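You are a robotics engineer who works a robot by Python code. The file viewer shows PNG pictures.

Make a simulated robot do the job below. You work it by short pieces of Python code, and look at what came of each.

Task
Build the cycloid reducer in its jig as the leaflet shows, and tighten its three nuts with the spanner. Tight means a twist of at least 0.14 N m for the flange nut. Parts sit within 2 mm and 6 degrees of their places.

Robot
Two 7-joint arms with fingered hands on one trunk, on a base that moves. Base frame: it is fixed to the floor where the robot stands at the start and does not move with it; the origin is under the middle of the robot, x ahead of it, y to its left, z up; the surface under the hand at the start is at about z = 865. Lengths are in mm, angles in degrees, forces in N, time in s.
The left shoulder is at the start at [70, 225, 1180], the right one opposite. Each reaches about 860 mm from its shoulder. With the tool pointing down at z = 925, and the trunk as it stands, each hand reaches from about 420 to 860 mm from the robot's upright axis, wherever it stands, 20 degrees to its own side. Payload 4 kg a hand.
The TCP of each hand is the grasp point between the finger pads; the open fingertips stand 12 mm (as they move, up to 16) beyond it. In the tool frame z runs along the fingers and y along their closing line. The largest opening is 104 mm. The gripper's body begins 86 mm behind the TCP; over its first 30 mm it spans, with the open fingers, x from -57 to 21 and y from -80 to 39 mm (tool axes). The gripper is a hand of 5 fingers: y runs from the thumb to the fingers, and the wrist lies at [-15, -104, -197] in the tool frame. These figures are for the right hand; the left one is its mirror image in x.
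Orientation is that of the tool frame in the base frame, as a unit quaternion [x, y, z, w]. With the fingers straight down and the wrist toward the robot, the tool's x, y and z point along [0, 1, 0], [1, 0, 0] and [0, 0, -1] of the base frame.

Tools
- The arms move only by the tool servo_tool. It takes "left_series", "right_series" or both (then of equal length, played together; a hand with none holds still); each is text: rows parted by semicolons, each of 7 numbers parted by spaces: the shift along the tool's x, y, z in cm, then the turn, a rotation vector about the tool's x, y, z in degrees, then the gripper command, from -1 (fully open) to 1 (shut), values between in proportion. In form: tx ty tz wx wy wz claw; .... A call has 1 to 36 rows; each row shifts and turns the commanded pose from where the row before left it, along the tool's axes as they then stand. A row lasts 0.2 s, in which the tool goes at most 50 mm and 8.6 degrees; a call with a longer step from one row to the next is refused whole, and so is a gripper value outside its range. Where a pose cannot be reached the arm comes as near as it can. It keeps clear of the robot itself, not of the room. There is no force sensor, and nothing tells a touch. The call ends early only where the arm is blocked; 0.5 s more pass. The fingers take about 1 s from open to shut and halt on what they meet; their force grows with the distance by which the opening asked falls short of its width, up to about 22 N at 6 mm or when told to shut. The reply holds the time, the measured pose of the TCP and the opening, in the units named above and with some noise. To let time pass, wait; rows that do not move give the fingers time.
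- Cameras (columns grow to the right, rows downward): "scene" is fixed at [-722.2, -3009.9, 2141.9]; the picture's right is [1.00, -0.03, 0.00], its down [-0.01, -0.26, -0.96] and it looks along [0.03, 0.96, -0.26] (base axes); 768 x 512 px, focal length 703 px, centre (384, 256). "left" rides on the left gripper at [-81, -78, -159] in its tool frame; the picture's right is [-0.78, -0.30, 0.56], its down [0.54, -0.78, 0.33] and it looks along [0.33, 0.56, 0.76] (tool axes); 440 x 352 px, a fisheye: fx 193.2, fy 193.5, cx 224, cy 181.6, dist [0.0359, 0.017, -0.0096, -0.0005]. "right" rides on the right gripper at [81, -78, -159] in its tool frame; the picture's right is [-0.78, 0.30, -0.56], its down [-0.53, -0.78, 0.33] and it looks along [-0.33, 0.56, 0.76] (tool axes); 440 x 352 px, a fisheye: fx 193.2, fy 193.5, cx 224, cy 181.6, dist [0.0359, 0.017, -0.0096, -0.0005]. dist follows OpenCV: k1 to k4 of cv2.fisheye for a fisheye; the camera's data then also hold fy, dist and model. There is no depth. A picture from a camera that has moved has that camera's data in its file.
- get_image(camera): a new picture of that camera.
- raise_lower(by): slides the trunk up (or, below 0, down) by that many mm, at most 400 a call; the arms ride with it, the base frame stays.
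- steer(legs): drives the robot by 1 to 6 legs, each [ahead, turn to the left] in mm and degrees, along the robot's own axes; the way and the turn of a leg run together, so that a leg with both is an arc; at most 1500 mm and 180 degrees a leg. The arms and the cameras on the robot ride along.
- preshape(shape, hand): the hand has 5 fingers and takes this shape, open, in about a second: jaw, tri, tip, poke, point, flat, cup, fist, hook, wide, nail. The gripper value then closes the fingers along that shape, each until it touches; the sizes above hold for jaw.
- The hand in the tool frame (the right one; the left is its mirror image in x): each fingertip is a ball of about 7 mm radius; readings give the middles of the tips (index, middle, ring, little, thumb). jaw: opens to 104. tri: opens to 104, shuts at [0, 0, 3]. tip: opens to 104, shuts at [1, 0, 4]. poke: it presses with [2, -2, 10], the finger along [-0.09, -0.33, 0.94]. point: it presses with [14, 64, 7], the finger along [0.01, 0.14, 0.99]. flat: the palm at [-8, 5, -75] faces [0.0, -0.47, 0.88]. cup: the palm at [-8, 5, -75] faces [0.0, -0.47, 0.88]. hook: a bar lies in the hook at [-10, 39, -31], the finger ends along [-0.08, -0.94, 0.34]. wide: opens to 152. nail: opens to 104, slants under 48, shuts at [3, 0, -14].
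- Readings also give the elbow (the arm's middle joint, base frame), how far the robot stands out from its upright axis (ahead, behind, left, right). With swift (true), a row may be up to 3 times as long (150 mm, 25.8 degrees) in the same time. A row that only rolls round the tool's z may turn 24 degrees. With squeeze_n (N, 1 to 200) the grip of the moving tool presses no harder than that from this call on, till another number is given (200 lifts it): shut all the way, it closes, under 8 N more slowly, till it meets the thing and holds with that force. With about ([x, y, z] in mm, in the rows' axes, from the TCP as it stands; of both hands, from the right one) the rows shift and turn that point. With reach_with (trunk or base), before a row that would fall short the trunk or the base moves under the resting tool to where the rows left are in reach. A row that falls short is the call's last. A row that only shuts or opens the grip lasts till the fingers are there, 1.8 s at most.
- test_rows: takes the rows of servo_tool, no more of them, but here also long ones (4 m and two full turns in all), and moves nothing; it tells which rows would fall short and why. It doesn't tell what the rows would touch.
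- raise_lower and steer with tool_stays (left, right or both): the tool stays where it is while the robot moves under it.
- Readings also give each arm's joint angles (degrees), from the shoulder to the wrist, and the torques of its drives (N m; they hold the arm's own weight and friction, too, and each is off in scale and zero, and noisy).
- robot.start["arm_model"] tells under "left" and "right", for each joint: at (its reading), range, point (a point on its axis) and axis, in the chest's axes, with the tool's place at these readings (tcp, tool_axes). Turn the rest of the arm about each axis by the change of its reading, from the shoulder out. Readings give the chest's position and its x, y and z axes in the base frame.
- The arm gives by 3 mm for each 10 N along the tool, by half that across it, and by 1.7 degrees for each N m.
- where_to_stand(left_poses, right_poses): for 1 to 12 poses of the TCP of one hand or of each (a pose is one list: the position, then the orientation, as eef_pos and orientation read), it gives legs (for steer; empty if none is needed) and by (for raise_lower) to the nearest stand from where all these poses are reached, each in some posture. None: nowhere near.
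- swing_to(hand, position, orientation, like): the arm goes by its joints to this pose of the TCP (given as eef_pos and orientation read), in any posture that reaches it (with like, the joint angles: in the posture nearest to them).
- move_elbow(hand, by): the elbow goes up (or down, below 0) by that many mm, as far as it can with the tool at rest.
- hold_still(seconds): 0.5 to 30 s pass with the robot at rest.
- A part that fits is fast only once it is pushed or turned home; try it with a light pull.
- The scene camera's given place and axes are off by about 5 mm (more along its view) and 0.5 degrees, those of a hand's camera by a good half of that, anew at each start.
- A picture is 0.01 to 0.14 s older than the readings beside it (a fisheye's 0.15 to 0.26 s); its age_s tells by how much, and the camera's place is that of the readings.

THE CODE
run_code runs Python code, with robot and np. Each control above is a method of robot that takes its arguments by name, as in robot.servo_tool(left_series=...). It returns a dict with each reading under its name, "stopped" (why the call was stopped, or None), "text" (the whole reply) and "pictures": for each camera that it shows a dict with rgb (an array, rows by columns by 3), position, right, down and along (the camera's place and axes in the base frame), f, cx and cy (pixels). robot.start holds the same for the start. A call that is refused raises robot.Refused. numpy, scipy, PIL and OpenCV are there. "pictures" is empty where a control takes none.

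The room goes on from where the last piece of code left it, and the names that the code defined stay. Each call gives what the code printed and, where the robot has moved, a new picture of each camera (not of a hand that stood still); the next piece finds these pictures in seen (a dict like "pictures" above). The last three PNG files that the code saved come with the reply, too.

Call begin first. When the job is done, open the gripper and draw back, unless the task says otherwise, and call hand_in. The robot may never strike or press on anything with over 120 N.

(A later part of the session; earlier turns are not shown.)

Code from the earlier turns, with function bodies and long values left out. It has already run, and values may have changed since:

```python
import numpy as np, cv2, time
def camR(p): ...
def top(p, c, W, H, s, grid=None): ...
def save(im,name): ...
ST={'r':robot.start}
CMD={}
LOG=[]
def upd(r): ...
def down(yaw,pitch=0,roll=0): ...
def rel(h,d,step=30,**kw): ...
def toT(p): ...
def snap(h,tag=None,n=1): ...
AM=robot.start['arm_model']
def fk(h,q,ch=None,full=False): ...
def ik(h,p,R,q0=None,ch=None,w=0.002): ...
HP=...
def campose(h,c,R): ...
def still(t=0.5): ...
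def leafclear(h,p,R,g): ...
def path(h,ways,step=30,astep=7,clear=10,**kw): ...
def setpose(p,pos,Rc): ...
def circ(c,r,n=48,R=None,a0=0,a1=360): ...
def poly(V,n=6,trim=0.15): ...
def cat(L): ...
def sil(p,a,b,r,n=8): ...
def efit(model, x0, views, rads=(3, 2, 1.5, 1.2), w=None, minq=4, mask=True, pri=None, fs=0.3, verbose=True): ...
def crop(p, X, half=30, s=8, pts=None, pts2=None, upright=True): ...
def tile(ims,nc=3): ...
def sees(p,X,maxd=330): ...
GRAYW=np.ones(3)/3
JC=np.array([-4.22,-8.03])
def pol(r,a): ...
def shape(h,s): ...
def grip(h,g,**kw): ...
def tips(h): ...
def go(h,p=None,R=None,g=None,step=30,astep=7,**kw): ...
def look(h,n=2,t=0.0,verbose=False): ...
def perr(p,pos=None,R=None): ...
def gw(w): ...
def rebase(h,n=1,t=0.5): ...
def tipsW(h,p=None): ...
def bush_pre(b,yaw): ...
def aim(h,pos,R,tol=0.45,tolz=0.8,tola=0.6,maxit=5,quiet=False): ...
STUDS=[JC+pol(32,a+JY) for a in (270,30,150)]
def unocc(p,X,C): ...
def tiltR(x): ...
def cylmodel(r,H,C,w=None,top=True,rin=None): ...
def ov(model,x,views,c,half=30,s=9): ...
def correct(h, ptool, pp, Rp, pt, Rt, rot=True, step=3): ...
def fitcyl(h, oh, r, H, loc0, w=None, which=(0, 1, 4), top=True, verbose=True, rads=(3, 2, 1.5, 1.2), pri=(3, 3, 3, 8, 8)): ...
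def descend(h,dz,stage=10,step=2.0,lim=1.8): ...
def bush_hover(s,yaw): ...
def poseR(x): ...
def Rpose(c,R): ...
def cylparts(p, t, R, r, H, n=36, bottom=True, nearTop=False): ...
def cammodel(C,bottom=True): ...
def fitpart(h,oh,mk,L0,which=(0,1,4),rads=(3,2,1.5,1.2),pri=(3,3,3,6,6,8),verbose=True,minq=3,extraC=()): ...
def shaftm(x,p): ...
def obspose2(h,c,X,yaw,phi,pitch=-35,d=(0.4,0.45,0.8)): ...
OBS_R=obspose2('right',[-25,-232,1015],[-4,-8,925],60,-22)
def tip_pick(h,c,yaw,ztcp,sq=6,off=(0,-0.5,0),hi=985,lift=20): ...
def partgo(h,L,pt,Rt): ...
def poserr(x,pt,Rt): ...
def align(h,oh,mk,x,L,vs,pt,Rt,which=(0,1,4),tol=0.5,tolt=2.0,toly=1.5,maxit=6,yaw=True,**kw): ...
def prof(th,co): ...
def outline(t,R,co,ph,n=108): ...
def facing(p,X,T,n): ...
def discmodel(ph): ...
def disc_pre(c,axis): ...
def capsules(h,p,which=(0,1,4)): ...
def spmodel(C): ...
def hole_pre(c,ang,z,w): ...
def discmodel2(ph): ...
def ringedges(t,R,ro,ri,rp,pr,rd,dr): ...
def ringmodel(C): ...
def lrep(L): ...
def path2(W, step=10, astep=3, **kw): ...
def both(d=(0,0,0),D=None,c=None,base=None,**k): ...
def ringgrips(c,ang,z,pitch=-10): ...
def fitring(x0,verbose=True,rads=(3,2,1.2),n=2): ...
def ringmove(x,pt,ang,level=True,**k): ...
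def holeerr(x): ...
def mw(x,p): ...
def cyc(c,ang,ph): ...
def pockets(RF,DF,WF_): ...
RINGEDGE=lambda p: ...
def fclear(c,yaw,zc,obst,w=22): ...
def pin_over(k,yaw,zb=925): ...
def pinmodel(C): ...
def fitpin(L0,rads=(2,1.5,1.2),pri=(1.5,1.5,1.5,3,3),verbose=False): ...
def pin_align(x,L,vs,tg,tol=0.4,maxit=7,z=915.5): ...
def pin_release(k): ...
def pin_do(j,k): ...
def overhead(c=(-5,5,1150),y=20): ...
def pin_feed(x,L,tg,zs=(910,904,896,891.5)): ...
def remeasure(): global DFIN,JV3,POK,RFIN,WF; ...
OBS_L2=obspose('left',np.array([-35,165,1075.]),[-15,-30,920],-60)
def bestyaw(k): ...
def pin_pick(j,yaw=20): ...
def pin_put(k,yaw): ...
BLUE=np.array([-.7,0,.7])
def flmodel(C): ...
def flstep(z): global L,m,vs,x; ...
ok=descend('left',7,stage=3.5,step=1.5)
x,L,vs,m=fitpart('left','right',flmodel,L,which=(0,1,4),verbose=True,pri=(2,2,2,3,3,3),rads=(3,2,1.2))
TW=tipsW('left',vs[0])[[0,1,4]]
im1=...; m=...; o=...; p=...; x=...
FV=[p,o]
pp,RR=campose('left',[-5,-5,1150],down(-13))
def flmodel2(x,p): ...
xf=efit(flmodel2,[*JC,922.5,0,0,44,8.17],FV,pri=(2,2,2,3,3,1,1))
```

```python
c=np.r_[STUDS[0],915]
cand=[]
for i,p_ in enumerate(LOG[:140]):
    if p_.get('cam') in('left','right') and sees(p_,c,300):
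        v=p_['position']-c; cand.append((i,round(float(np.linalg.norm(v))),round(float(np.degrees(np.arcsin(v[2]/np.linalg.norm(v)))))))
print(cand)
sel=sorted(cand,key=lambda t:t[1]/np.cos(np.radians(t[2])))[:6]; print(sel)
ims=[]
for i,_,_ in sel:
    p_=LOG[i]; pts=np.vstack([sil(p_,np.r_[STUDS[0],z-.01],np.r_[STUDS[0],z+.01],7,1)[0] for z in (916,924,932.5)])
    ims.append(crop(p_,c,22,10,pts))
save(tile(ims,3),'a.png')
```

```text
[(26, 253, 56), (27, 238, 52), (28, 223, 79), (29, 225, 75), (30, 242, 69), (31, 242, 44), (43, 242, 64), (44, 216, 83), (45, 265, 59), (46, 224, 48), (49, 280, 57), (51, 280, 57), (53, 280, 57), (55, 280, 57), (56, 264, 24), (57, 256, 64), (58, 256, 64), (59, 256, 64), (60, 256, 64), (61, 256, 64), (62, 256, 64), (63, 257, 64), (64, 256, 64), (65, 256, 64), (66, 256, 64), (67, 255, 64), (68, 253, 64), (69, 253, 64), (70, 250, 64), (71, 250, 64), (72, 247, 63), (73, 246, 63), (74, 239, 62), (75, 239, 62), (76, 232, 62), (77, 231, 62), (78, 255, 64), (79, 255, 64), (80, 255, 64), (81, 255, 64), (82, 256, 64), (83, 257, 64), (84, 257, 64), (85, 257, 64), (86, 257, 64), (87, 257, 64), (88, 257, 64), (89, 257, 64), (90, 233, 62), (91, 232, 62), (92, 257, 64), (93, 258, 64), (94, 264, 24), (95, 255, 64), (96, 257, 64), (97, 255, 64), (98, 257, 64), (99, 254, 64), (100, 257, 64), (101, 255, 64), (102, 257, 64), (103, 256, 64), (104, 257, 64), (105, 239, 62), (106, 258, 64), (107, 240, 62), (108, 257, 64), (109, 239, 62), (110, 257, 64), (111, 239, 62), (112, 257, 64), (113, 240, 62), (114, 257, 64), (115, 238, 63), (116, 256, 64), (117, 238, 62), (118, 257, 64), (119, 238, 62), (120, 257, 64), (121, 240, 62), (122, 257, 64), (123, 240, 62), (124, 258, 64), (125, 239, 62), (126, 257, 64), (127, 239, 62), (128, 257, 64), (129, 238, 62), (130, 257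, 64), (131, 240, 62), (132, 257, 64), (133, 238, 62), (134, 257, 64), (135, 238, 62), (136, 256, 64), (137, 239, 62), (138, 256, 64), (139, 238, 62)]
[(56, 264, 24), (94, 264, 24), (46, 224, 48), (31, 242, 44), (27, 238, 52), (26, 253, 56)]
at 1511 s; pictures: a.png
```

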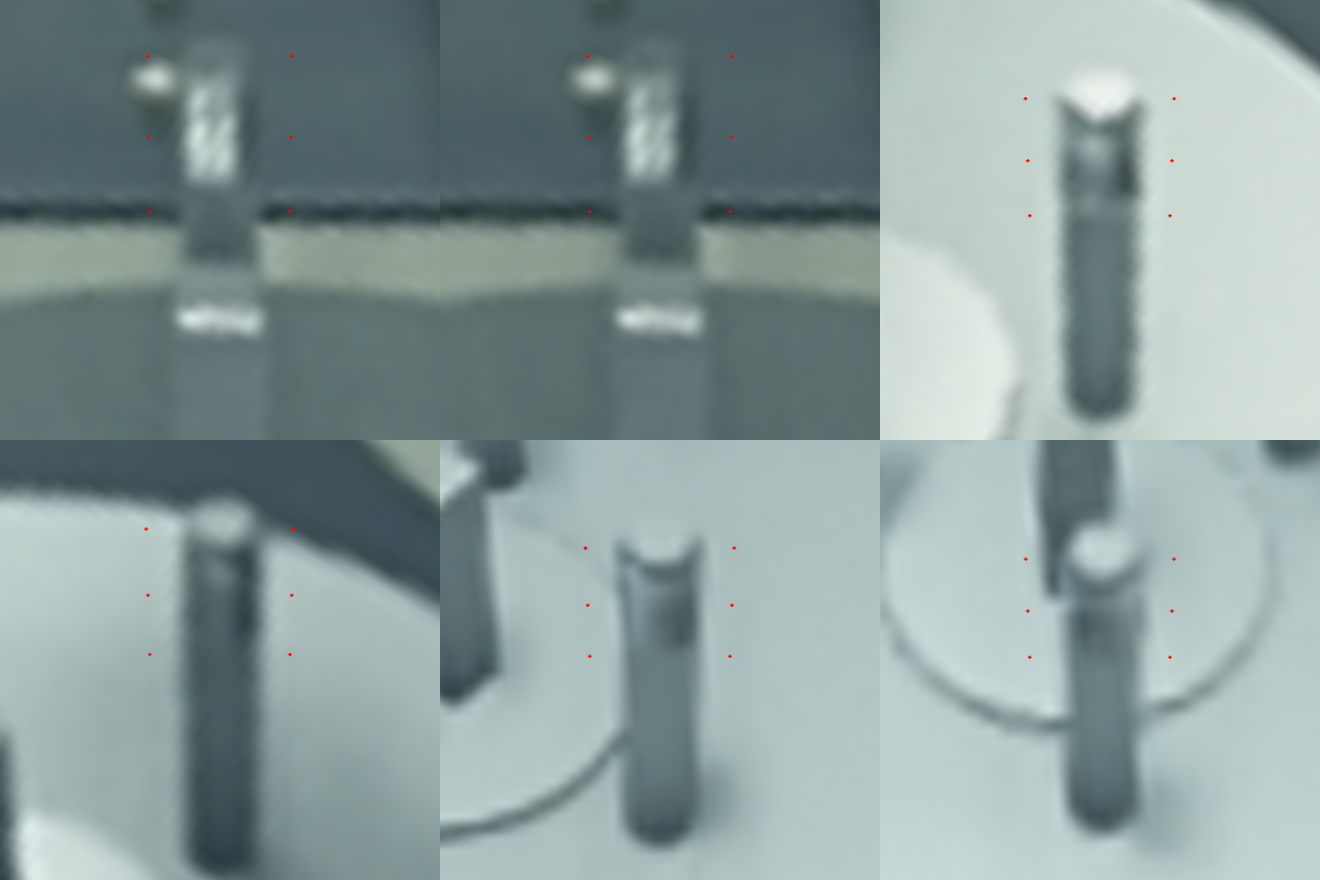

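```python
h='left'; R=down(-13); t=np.array([-3.8,-7.4,952.5])
path(h,[(OBS_L2[0]+[-40,40,50],OBS_L2[1]),(t+[0,60,50],R),(t+[0,0,20],R,gw(7))]); aim(h,t+[0,0,20],R,tol=1,tolz=1.5)
go(h,t+[0,0,4],step=4); aim(h,t+[0,0,4],R,tol=0.7,tolz=1.0,maxit=2)
o0=look('right',n=6); print(tips(h)[[0,4]])
def fz(o,C=()):
    mm=lambda x,p:(lambda r:(r[0],r[1],r[2],r[3]&unocc(p,r[0],C)))(flmodel2(np.r_[xf[:2],x[0],xf[3:]],p))
    return efit(mm,[xf[2]],[o],verbose=False)[0]
ims=[crop(o0,xf[:3],55,6)]; print('z before',fz(o0))
for dz in (0,-2,-4):
    go(h,t+[0,0,dz],step=1); p=look(h,t=0.5); o=snap('right',n=6); setpose(o,o0['position'],camR(o0)); print(dz,np.round(perr(p)[0],1),tips(h)[[0,4]].tolist(),ST['r']['left_joint torques'],'z',fz(o))
ims.append(crop(o,xf[:3],55,6))
go(h,t+[0,0,25],step=4); still(); o=snap('right',n=6); setpose(o,o0['position'],camR(o0)); print('z after',fz(o)); ims.append(crop(o,xf[:3],55,6))
ims.append(np.clip(128+3*(ims[2].astype(int)-ims[0]),0,255).astype(np.uint8))
save(tile(ims,2),'a.png')
```

```text
aim left 2 [-0.72  0.48  0.67] [-0.2  -0.1   0.13]
aim left 1 [0.21 0.22 0.28] [-0.21 -0.07  0.13]
[[ -0.4  10.8   4. ]
 [  0.5 -11.5   2.8]]
z before 923.8293662255451
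0 [ 1.1  1.2 -1. ] [[-0.4, 10.8, 4.0], [0.5, -11.5, 2.8]] [17.38, 1.38, 3.68, 1.46, -0.24, 0.27, -0.09] z 923.7760079070409
-2 [1.1 0.6 0.5] [[-0.4, 10.8, 4.0], [0.1, -12.2, 3.6]] [15.81, 1.05, 3.29, 1.35, 0.05, 0.29, -0.1] z 923.5991566947835
-4 [1.5 0.5 2.5] [[-0.8, 10.5, 4.6], [0.1, -12.2, 3.6]] [14.41, 1.95, 2.01, 1.82, 0.42, -0.17, -0.12] z 923.4135686321113
z after 923.8357874933506
at 1526 s; pictures: scene, left, a.png
```

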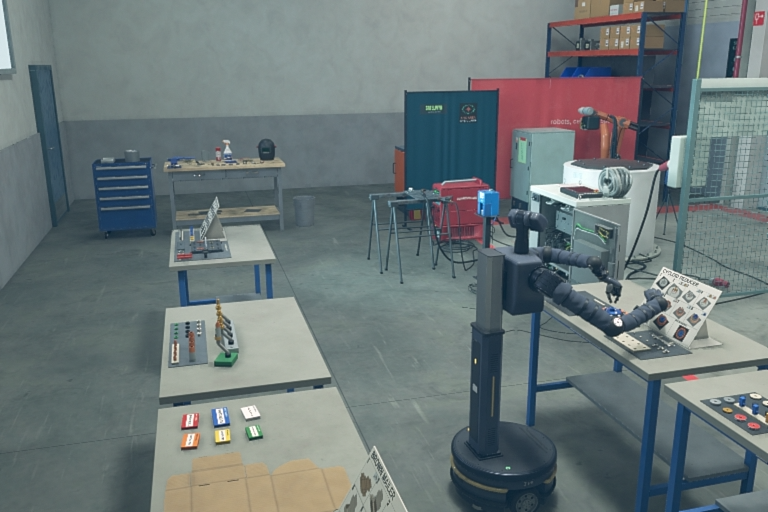

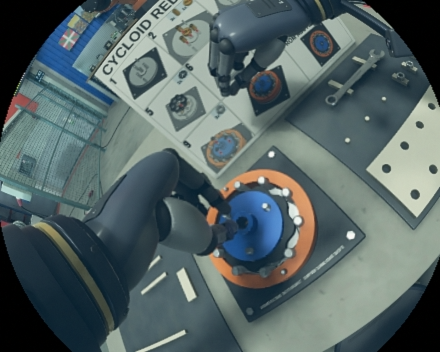

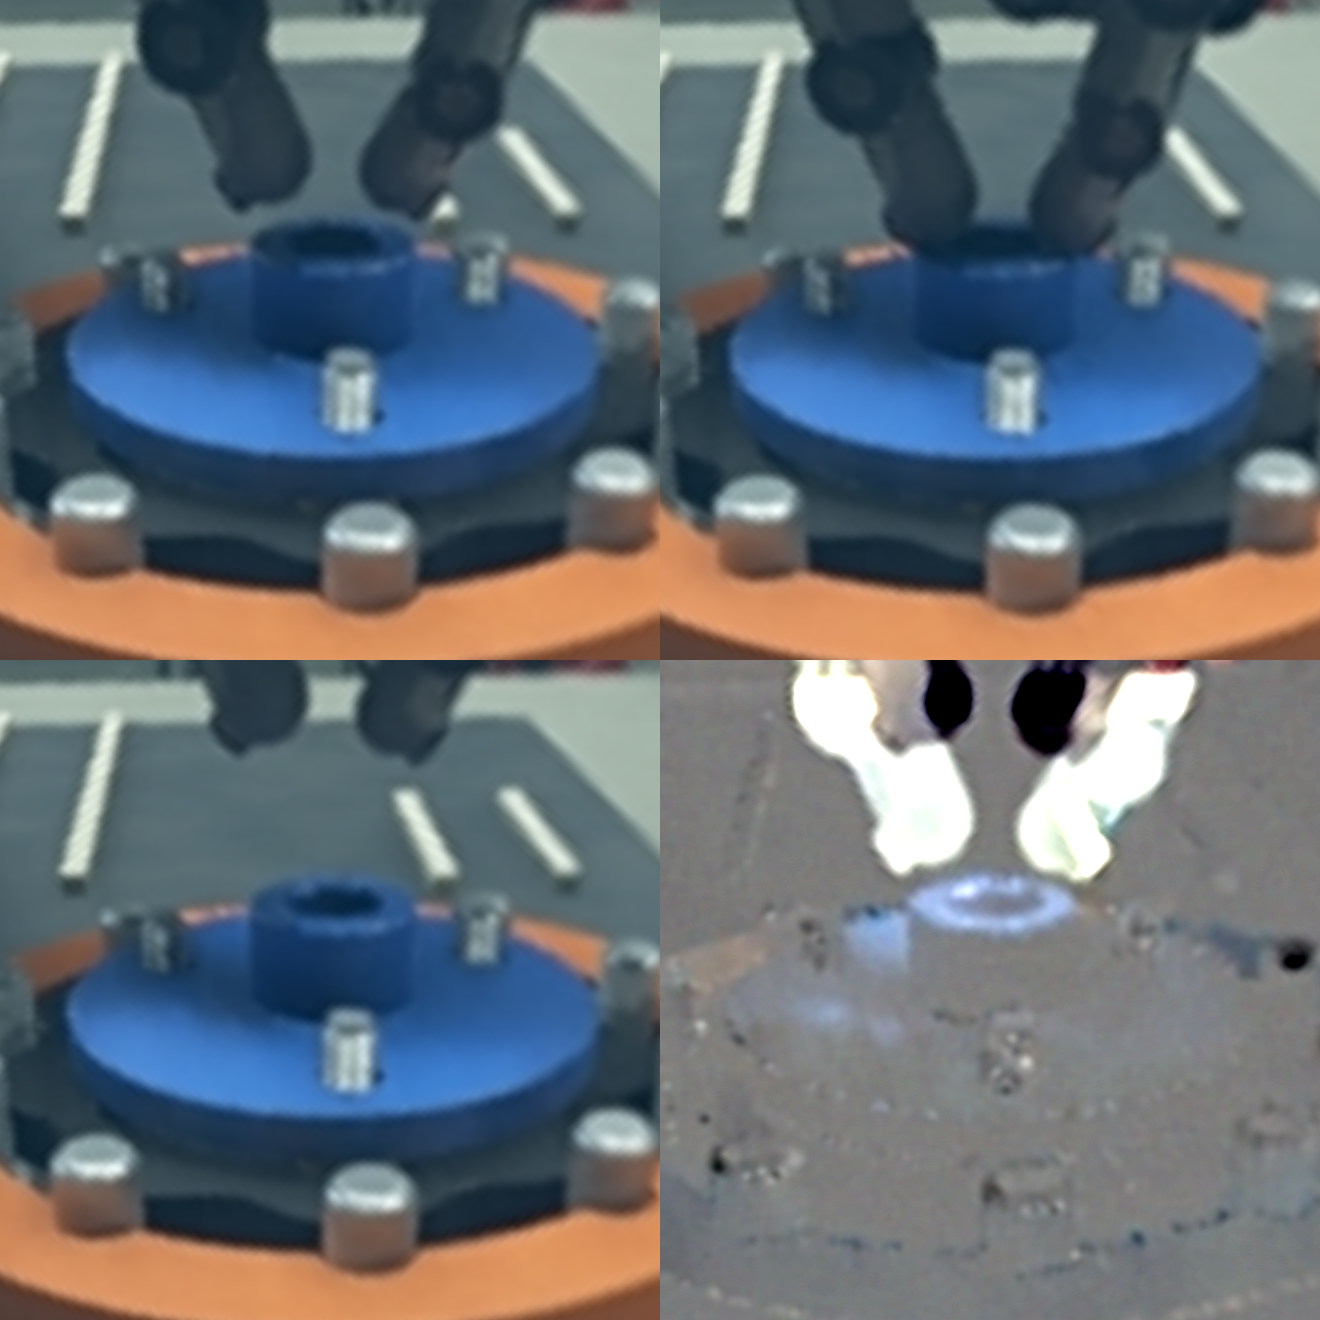

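```python
path('left',[(t+[0,60,50],R,1),(OBS_L2[0]+[-40,40,50],OBS_L2[1]),(OBS_L2[0],OBS_L2[1])])
pp=OBS_R[0]+[-45,15,-80]; RR=OBS_R[1]
H=HP@RR.T+pp; print(H[:,2].min(),np.min(np.hypot(*(H[H[:,2]<945,:2]-JC).T)),leafclear('right',pp,RR,1),ik('right',pp,RR))
q_,_=ik('right',pp,RR); print(np.round(fk('right',q_,full=True)[2]))
```

```text
892.6931848298259 100.12793643559955 31.98134815444653 (array([ 31.1,  21. , -13.4,  75.5,  96.6, -56.6, -87.8]), 0.0)
[[-498. -166. 1179.]
 [-494. -236. 1179.]
 [-444. -269. 1100.]
 [-311. -340.  924.]
 [-210. -331.  928.]
 [  -8. -294.  974.]
 [  17. -246.  966.]]
at 1530 s; pictures: scene, left
```

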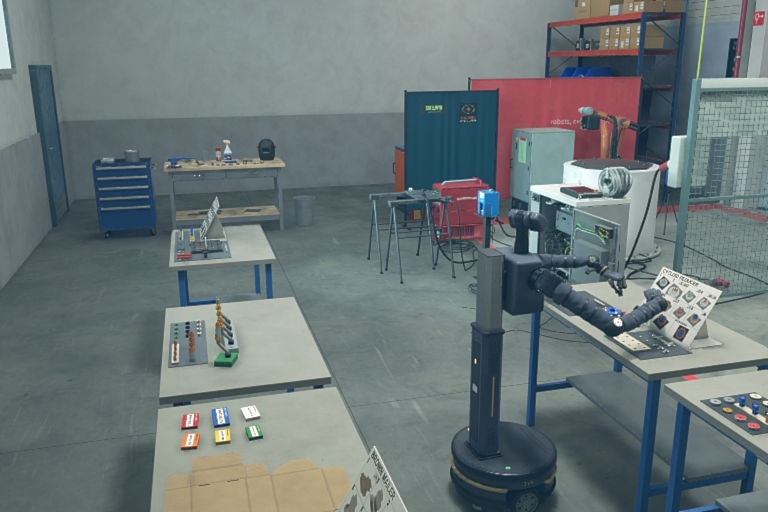

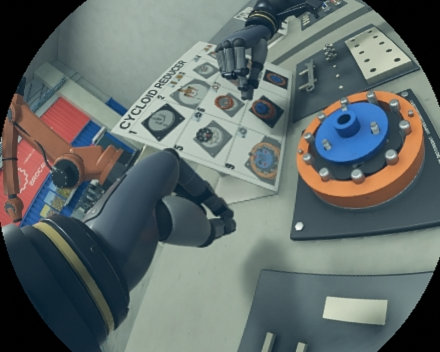

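```python
print([k for k in ST['r'] if 'elbow' in k], toT(ST['r']['right_elbow']))
r=upd(robot.move_elbow(hand='right',by=50)); print(toT(r['right_elbow']),r['right_joint angles'],AM['right']['range'])
go('right',OBS_R[0]+[-45,15,-35],step=10); print(toT(ST['r']['right_elbow']))
pts=fk('right',ST['r']['right_joint angles'],full=True)[2]; print(np.round(pts))
if pts[3:5,2].min()>975:
    go('right',OBS_R[0]+[-45,15,-78],step=8); print(toT(ST['r']['right_elbow']))
o=look('right',t=0.5,n=8,verbose=True); print(o['position'])
pts=np.vstack([circ([*STUDS[0],914.5],7.5,16)[0]])
pts2=np.vstack([circ([xf[0],xf[1],z],44,36,a0=200,a1=300)[0] for z in (916,924)])
save(tile([crop(o,[*JC,918],55,6),crop(o,[*JC,918],55,6,pts,pts2),crop(o,[*STUDS[0],918],22,15),crop(o,[*STUDS[0],918],22,15,pts,pts2)],2),'a.png')
```

```text
['left_elbow', 'right_elbow'] [-258.612 -388.681 1006.   ]
[-245.253 -420.663 1058.7  ] [60.2, 39.9, -59.0, 68.2, 140.6, -39.5, -96.6] [[-66.0, 170.0], [-23.0, 147.0], [-147.0, 147.0], [2.0, 144.0], [-164.0, 164.0], [-115.0, 115.0], [-172.0, 172.0]]
[-281.258 -438.998 1032.8  ]
[[-498. -166. 1180.]
 [-494. -236. 1180.]
 [-434. -301. 1135.]
 [-280. -440. 1031.]
 [-186. -404. 1021.]
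 [  -5. -296. 1021.]
 [  19. -247. 1013.]]
[-284.612 -426.825 1011.2  ]
loc 885 pts 8 edges 197 med 0.21 in 0.80 d [-0.88  1.01  1.06 -0.02 -0.02 -0.1 ] sd [0.09 0.08 0.13]
[ -70.001 -218.563  940.975]
at 1537 s; pictures: scene, right, a.png
```

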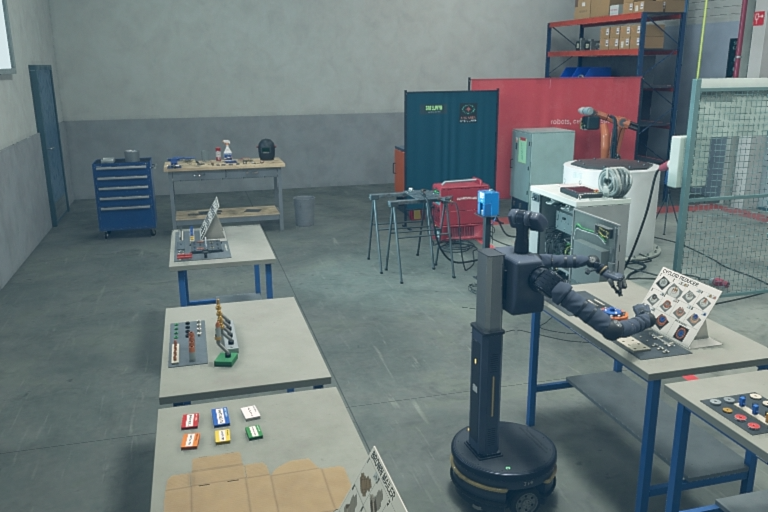

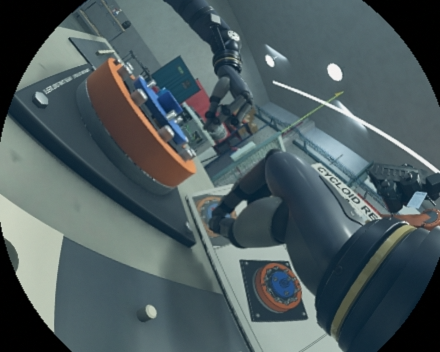

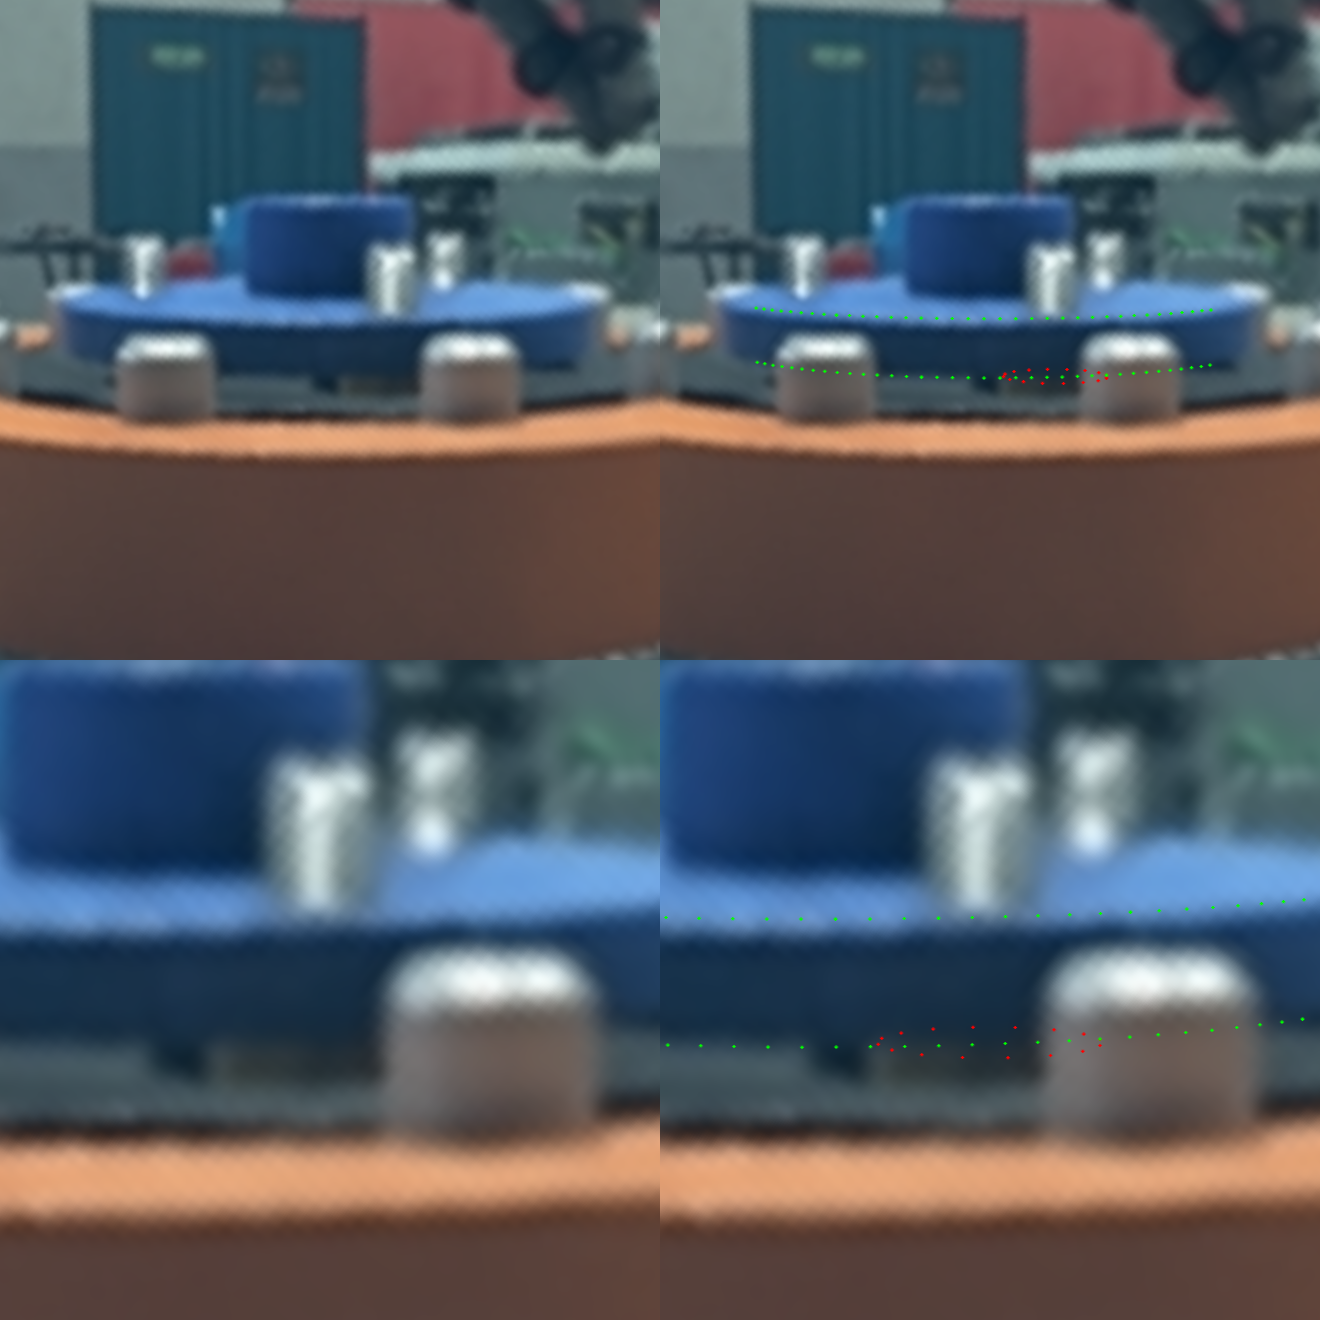

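```python
FLV=o; FTOP=923.8
h='right'
path(h,[(OBS_R[0]+[-45,15,-20],None,None,12),(OBS_R[0]+[-70,-60,50],None),([0,-330,1010],down(20))])
NV=[]
for c,yaw in (([4,-387,1075],-10),([60,-300,1075],-30),([50,-385,1075],-30),([55,-235,1080],-30)):
    pp,RR=campose(h,c,down(yaw)); print(np.round(pp),leafclear(h,pp,RR,1),ik(h,pp,RR))
```

```text
[  67. -480.  916.] 71.85754267458154 (array([ 66.3,  67.5, -69.7,  78.6,  64.6, -53.1,  29.1]), 0.0)
[  87. -409.  916.] 40.97149182259418 (array([ 73.1,  57.7, -77.7,  82.6,  48.3, -68.3,  64.8]), 0.0)
[  77. -494.  916.] 75.94382819809339 (array([ 69.6,  63.8, -73. ,  76.7,  52.8, -61.8,  53.2]), 0.0)
[  82. -344.  921.] 47.43958890532672 (array([ 77.1,  53.3, -83. ,  87.9,  47. , -73.7,  73.9]), 0.0)
at 1544 s; pictures: scene, right
```

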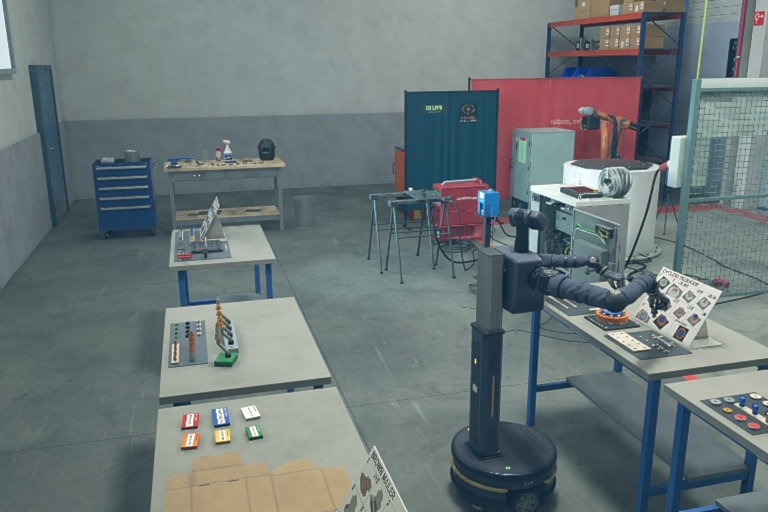

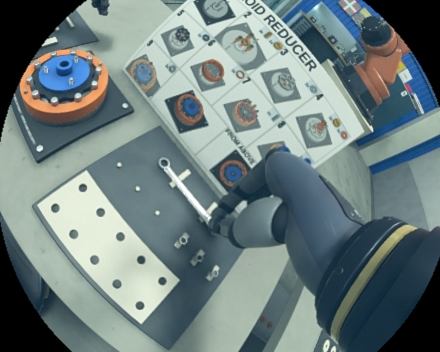

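```python
NV=[look(h,n=4,t=0.5)]
for c,yaw in (([4,-387,1075],-10),([50,-385,1075],-30),([60,-300,1075],-30),([55,-235,1080],-30)):
    pp,RR=campose(h,c,down(yaw)); go(h,pp,RR); NV.append(look(h,n=6,t=0.5))
ims=[top(NV[1],[4,-387,880],120,50,11,10),top(NV[2],[70,-345,879],120,50,11,10),top(NV[4],[70,-260,879],120,50,11,10)]
save(np.vstack(ims),'a.png')
save(tile([crop(p_,[4,-347,877],18,12) for p_ in NV]+[crop(NV[0],[72,-231,877],18,12)],3),'b.png')
```

```text
at 1560 s; pictures: scene, right, a.png, b.png
```

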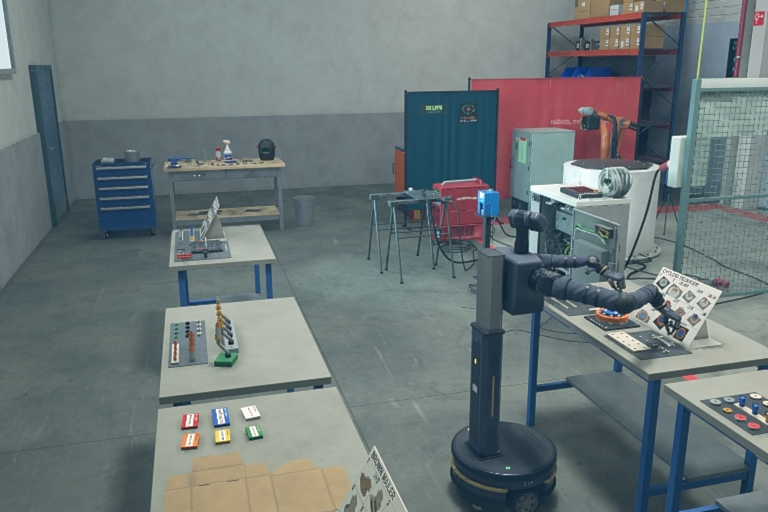

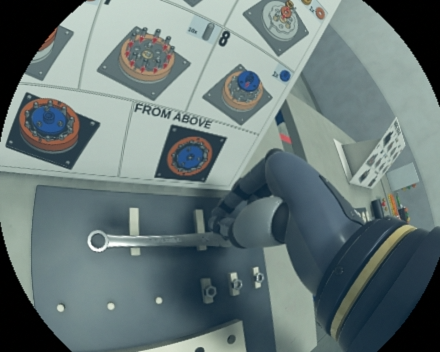

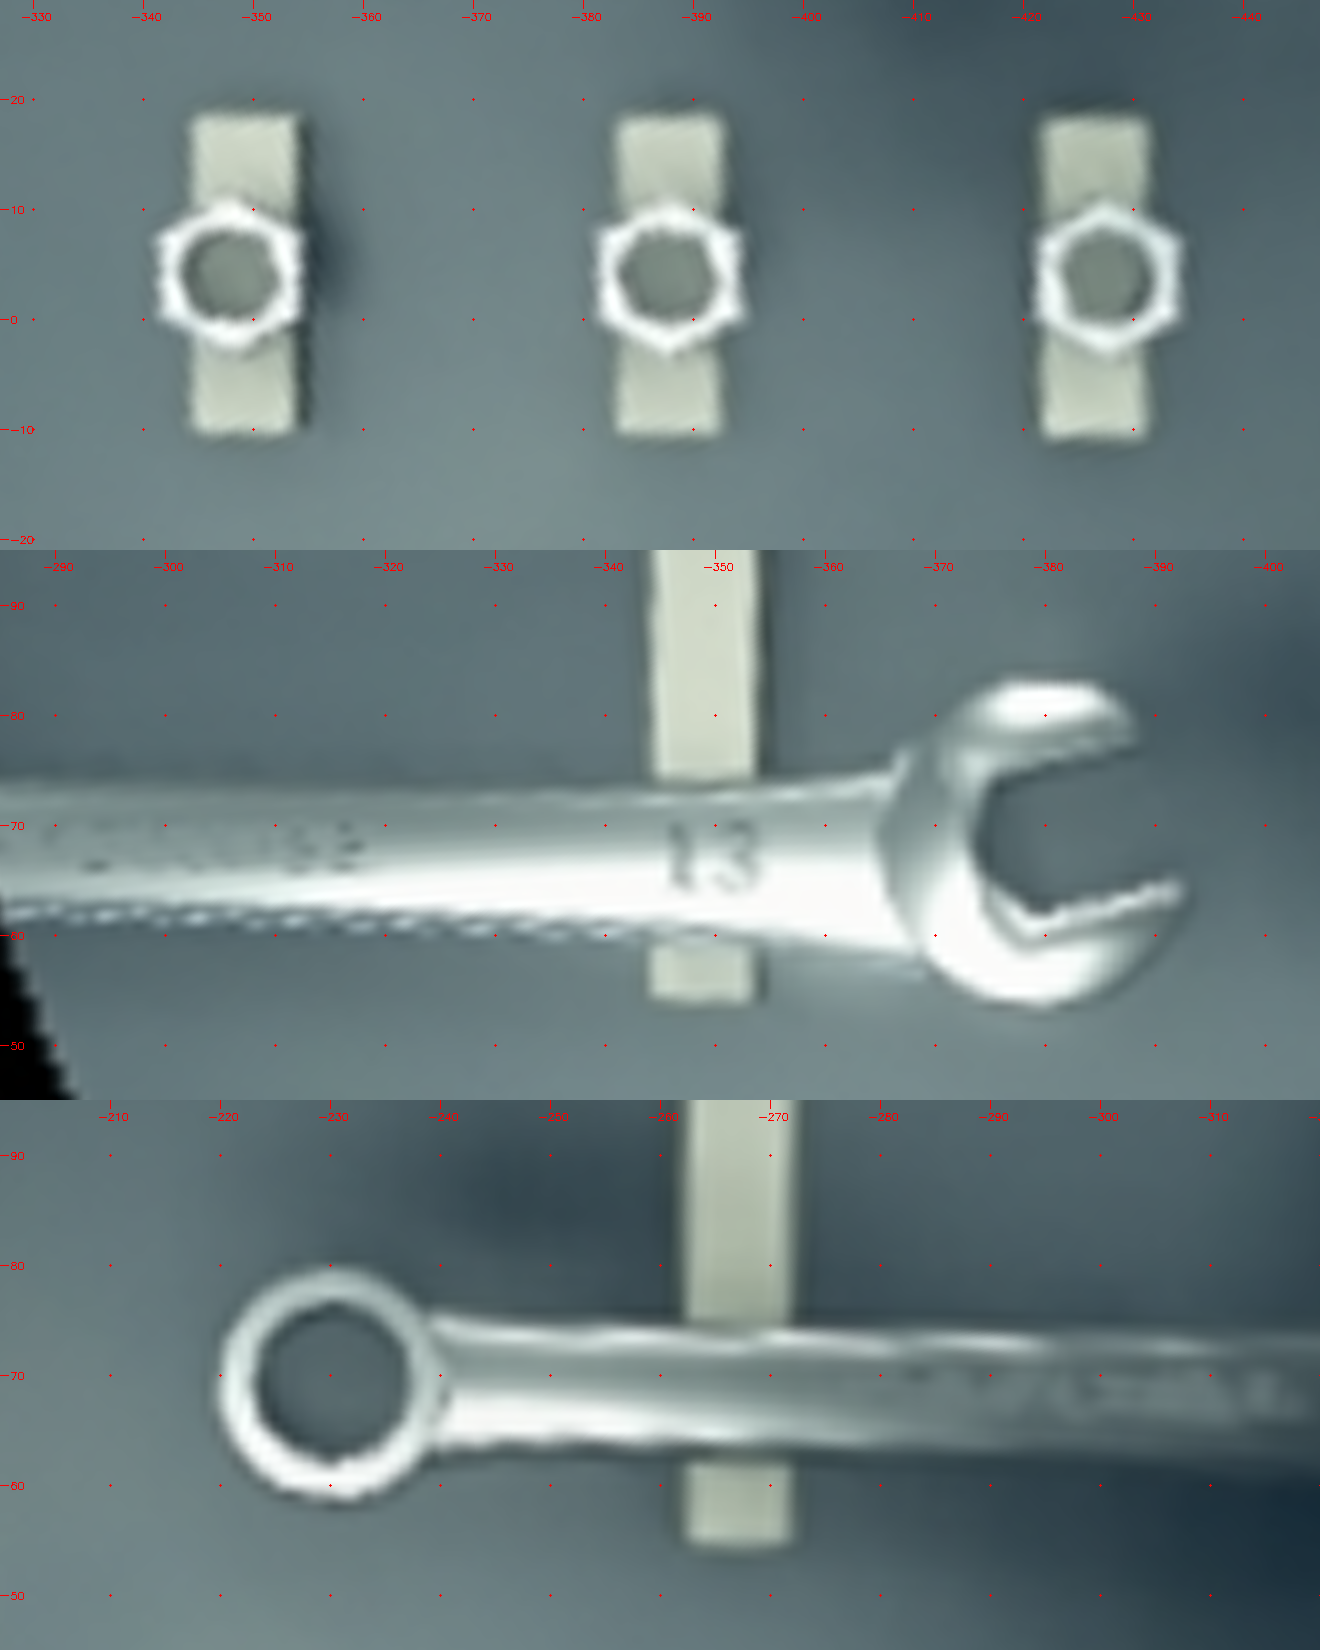

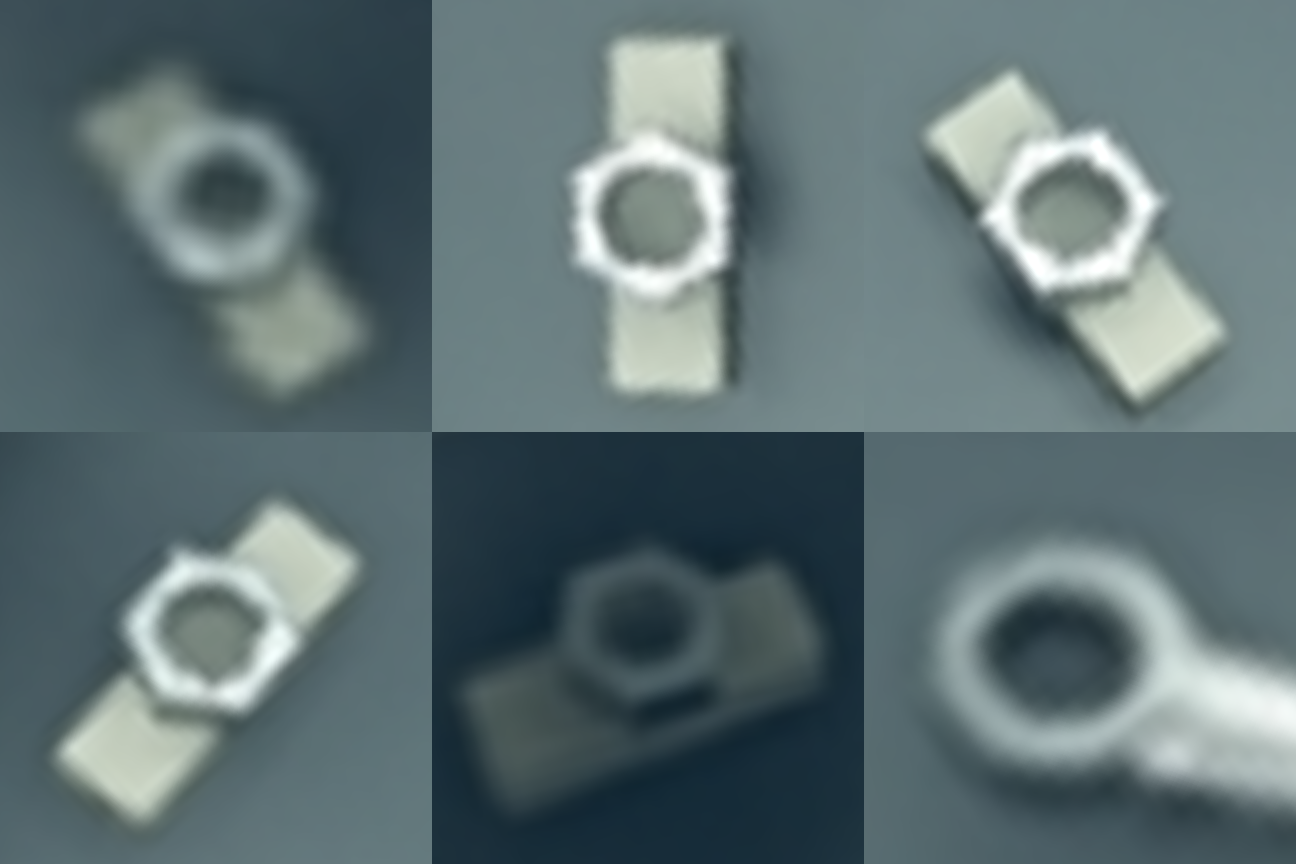

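```python
def hexV(c,af,yaw,R=np.eye(3)): return np.array([np.r_[pol(af/np.sqrt(3),yaw+60*k)[:2],0] for k in range(6)])@R.T+np.asarray(c,float)
def nuttop(x,p):
    X,T=cat([poly(hexV(x[:3],x[4],x[3]),4,0.15),circ(x[:3],x[5],20)])
    return X,T,np.vstack([np.tile(GRAYW,(24,1)),np.tile(-GRAYW,(20,1))])
NUTS=[]
for y in (-347.7,-387.7,-427.7):
    vs_=[p_ for p_ in NV if sees(p_,[4,y,880],330)]
    x=efit(nuttop,[4,y,880,0,13,4.4],vs_,rads=(2,1.5,1.2),pri=(2,2,2,10,1,1)); NUTS.append(x)
def ringtop(x,p):
    X,T=cat([circ(x[:3],x[3],32,a0=-50,a1=230),circ(x[:3],x[4],24)])
    return X,T,np.vstack([np.tile(GRAYW,(32,1)),np.tile(-GRAYW,(24,1))])
cands=[p_ for p_ in LOG if p_.get('cam') in('left','right') and ('tool' in p_ or 20<p_.get('id',0)<47) and sees(p_,[69,-230,879],300)]
print([(p_['id'],np.round(p_['position']).tolist()) for p_ in cands][:60])
xr=efit(ringtop,[69,-230,879,10.3,7.3],[NV[0],NV[3],NV[4]],rads=(2,1.5,1.2),pri=(2,2,3,1,1))
save(tile([crop(FLV,[69,-230,877],25,12),crop(NV[0],[69,-230,877],25,12)]+ov(ringtop,xr,[NV[0],NV[4]],xr[:3],25,12),2),'a.png')
```

```text
fit [   3.94 -347.73  879.68   -0.21   12.65    4.28] sd [0.04 0.04 0.13 1.51 0.08 0.04] n 220 med 0.18 in 0.94
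fit [   3.77 -387.74  879.73    1.3    12.83    4.28] sd [0.05 0.05 0.14 1.6  0.08 0.05] n 212 med 0.19 in 0.95
fit [   3.7  -427.71  879.84    0.25   12.76    4.25] sd [0.06 0.08 0.19 1.81 0.09 0.05] n 172 med 0.19 in 0.93
[(23, [-0.0, -310.0, 1114.0]), (24, [-78.0, -292.0, 1114.0]), (25, [-59.0, -201.0, 1112.0]), (26, [-18.0, -180.0, 1124.0]), (32, [-30.0, -110.0, 1085.0]), (174, [-122.0, -341.0, 1051.0]), (175, [-121.0, -343.0, 1051.0]), (176, [-122.0, -344.0, 1076.0]), (192, [-28.0, -365.0, 1081.0]), (193, [-27.0, -364.0, 1082.0]), (194, [-29.0, -362.0, 1050.0]), (195, [-28.0, -363.0, 1051.0]), (259, [-82.0, -93.0, 1098.0]), (261, [-80.0, -97.0, 1098.0]), (263, [-80.0, -98.0, 1097.0]), (265, [-80.0, -97.0, 1097.0]), (267, [-80.0, -97.0, 1097.0]), (269, [-81.0, -98.0, 1089.0]), (271, [-80.0, -98.0, 1084.0]), (272, [-80.0, -98.0, 1079.0]), (273, [-80.0, -98.0, 1074.0]), (274, [-80.0, -98.0, 1074.0]), (514, [-89.0, -220.0, 1103.0]), (516, [-89.0, -319.0, 1103.0]), (889, [64.0, -300.0, 1078.0]), (890, [57.0, -234.0, 1082.0])]
fit [  69.03 -230.31  880.6    10.14    7.11] sd [0.04 0.06 0.19 0.04 0.05] n 168 med 0.13 in 0.98
at 1560 s; pictures: a.png
```

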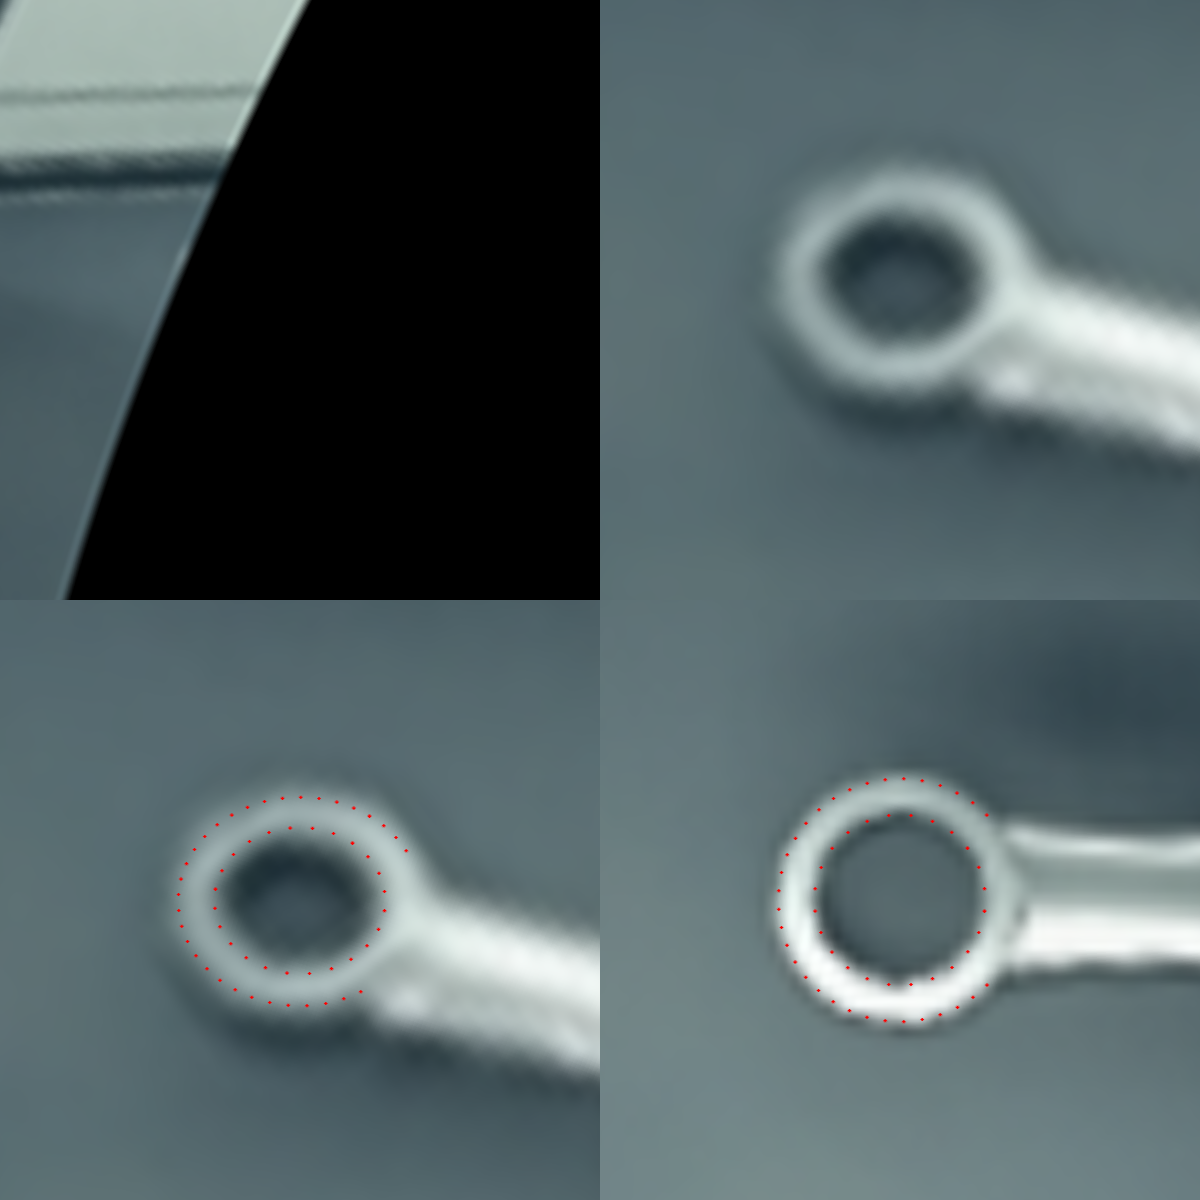

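```python
def sweep(h,c,yaws,q0=None):
    q=q0
    for y in yaws:
        q,e=ik(h,np.array(c,float),down(y),q); pts=fk(h,q,full=True)[2]
        print(h,y,q,e,'elbow',np.round(pts[3]),'leaf %.0f'%leafclear(h,np.array(c,float),down(y),0.6))
print(AM['right']['range'])
sweep('right',[4,-388,881],[0,30,60,90])
for k,ys in ((0,[0,45,0,-45]),(2,[15,60,105]),(1,[60,75,105,135,165]),(1,[0,-15,-45,-75,-105])):
    print('stud',k); sweep('right',[*STUDS[k],938],ys)
print('left'); sweep('left',[*STUDS[1],938],[-15,-60,-105]); sweep('left',[*STUDS[2],938],[-30,-75,-120,-165]); sweep('left',[*STUDS[0],938],[-45,0,45])
```

```text
[[-66.0, 170.0], [-23.0, 147.0], [-147.0, 147.0], [2.0, 144.0], [-164.0, 164.0], [-115.0, 115.0], [-172.0, 172.0]]
right 0 [ 59.4  72.7 -70.6 100.6  56.6 -51.1  39.8] 0.0 elbow [-375. -540. 1126.] leaf 102
right 30 [ 48.8  70.6 -54.8  90.4  85.7 -49.6 -14.1] 0.0 elbow [-377. -537. 1105.] leaf 80
right 60 [ 48.1  61.7 -44.9  74.9 100.7 -69.3 -56.8] 0.0 elbow [-344. -513. 1077.] leaf 68
right 90 [ 65.8  54.8 -65.1  56.5 113.1 -85.7 -90.4] 0.0 elbow [-291. -485. 1103.] leaf 69
stud 0
right 0 [ 88.   27.4 -95.3 103.2  49.8 -79.   84.8] 0.0 elbow [-186. -354. 1167.] leaf 136
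right 45 [ 75.4  35.5 -78.3  99.5  64.8 -60.4  23.6] 0.0 elbow [-214. -397. 1112.] leaf 106
right 0 [ 87.6  27.4 -94.8 103.2  49.6 -79.3  84.5] 0.0 elbow [-186. -354. 1165.] leaf 136
right -45 [ 101.6   10.  -112.8   89.1   72.1  -91.8  127.7] 0.0 elbow [-170. -258. 1238.] leaf 127
stud 2
right 15 [ 85.1  24.6 -92.1 105.1  49.1 -75.2  74.5] 0.0 elbow [-182. -339. 1152.] leaf 148
right 60 [ 74.4  30.1 -77.1  97.8  71.3 -60.    9.9] 0.0 elbow [-202. -370. 1104.] leaf 125
right 105 [ 74.6  22.2 -72.9  76.4 102.5 -74.  -53.2] 0.0 elbow [-187. -327. 1102.] leaf 137
stud 1
right 60 [ 74.5  25.3 -74.5  83.8  75.9 -60.   -1.3] 0.0 elbow [-192. -344. 1102.] leaf 78
right 75 [ 73.7  23.  -71.3  76.6  86.9 -63.8 -24.3] 0.0 elbow [-189. -332. 1098.] leaf 77
right 105 [ 77.3  14.8 -72.2  57.2 104.7 -78.  -64.2] 0.0 elbow [-175. -285. 1114.] leaf 92
right 135 [  83.9   -0.5  -81.4   27.2  115.5  -97.4 -102.5] 0.01 elbow [-169. -196. 1147.] leaf 119
right 165 [  86.   -13.7  -85.7    7.2  108.8 -112.7 -136.5] 20.92 elbow [-186. -122. 1159.] leaf 118
stud 1
right 0 [ 87.4  18.1 -94.3  91.4  50.6 -78.   82.3] 0.0 elbow [-171. -303. 1163.] leaf 113
right -15 [  92.5   12.9 -100.9   87.7   55.6  -83.3   98.2] 0.0 elbow [-167. -273. 1190.] leaf 109
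right -45 [  98.1    1.4 -110.    74.4   71.4  -92.4  121.9] 0.0 elbow [-168. -208. 1219.] leaf 103
right -75 [  97.4   -9.  -114.5   54.    86.6 -101.6  137.4] 0.01 elbow [-178. -150. 1213.] leaf 105
right -105 [  89.1  -21.1 -109.6   19.9   87.6 -114.   145. ] 0.05 elbow [-202.  -84. 1168.] leaf 106
left
left -15 [ 79.8  20.5 -84.1  91.   50.3 -70.2  56.4] 0.0 elbow [-214.  326. 1126.] leaf 111
left -60 [ 74.1  21.9 -73.   79.7  79.3 -61.2  -9.8] 0.0 elbow [-223.  334. 1099.] leaf 78
left -105 [ 78.7   9.9 -73.5  50.4 107.1 -81.2 -71.4] 0.0 elbow [-199.  268. 1121.] leaf 86
left -30 [ 76.7  26.9 -81.4 102.9  53.4 -67.6  45.5] 0.0 elbow [-232.  360. 1113.] leaf 142
left -75 [ 72.5  25.9 -72.5  88.2  86.8 -64.  -21.6] 0.0 elbow [-234.  355. 1093.] leaf 124
left -120 [ 79.4  14.2 -78.5  62.5 112.7 -84.2 -77.1] 0.0 elbow [-204.  292. 1124.] leaf 143
left -165 [  87.8   -5.   -97.3   33.4  123.8 -107.7 -126.7] 0.01 elbow [-191.  182. 1164.] leaf 165
left -45 [ 75.9  18.7 -78.6  89.1  62.9 -61.8  22.9] 0.0 elbow [-215.  316. 1106.] leaf 106
left 0 [ 87.5  10.7 -94.7  91.2  50.6 -78.4  83. ] 0.0 elbow [-195.  272. 1163.] leaf 136
left 45 [  97.3   -5.7 -108.    73.7   70.6  -93.4  122. ] 0.0 elbow [-193.  178. 1215.] leaf 127
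at 1560 s; pictures: none, as the robot has not moved
```

```python
h='right'
def nut_pre(j,zc=877.4):
    c=NUTS[j]; R=down(90,-3); off=np.array([0.3,-0.4,3.6])
    t=np.array([c[0],c[1],zc])-R@off
    path(h,[([*CMD[h][0][:2],max(975,CMD[h][0][2])],None),([t[0],t[1],975],R,gw(22)),(t+[0,0,25],R)])
    aim(h,t+[0,0,25],R,tol=1,tolz=1.5)
    go(h,t+[0,0,3.0],step=4); aim(h,t+[0,0,3.0],R,tol=0.45,tolz=0.8,maxit=6)
    go(h,t,step=1.5); p0=look(h,t=0.5); print('at',*perr(p0,t,R)); print(np.round(tipsW(h,p0)[[0,4]]-[c[0],c[1],0],1))
    return p0,t,R
go(h,[30,-344,960]); p0,t,R=nut_pre(0)
save(crop(p0,NUTS[0][:3],30,12,nuttop(NUTS[0],p0)[0]),'a.png')
```

```text
aim right 1 [-0.57  0.07  0.3 ] [-0.38  0.11 -0.08]
aim right 5 [-0.05 -0.36 -0.78] [-0.38  0.12 -0.08]
at [-0.451  0.748  0.344] [-0.367  0.114 -0.073]
[[ -0.7  18.5 877.9]
 [  0.3 -18.3 877.1]]
at 1585 s; pictures: scene, right, a.png
```

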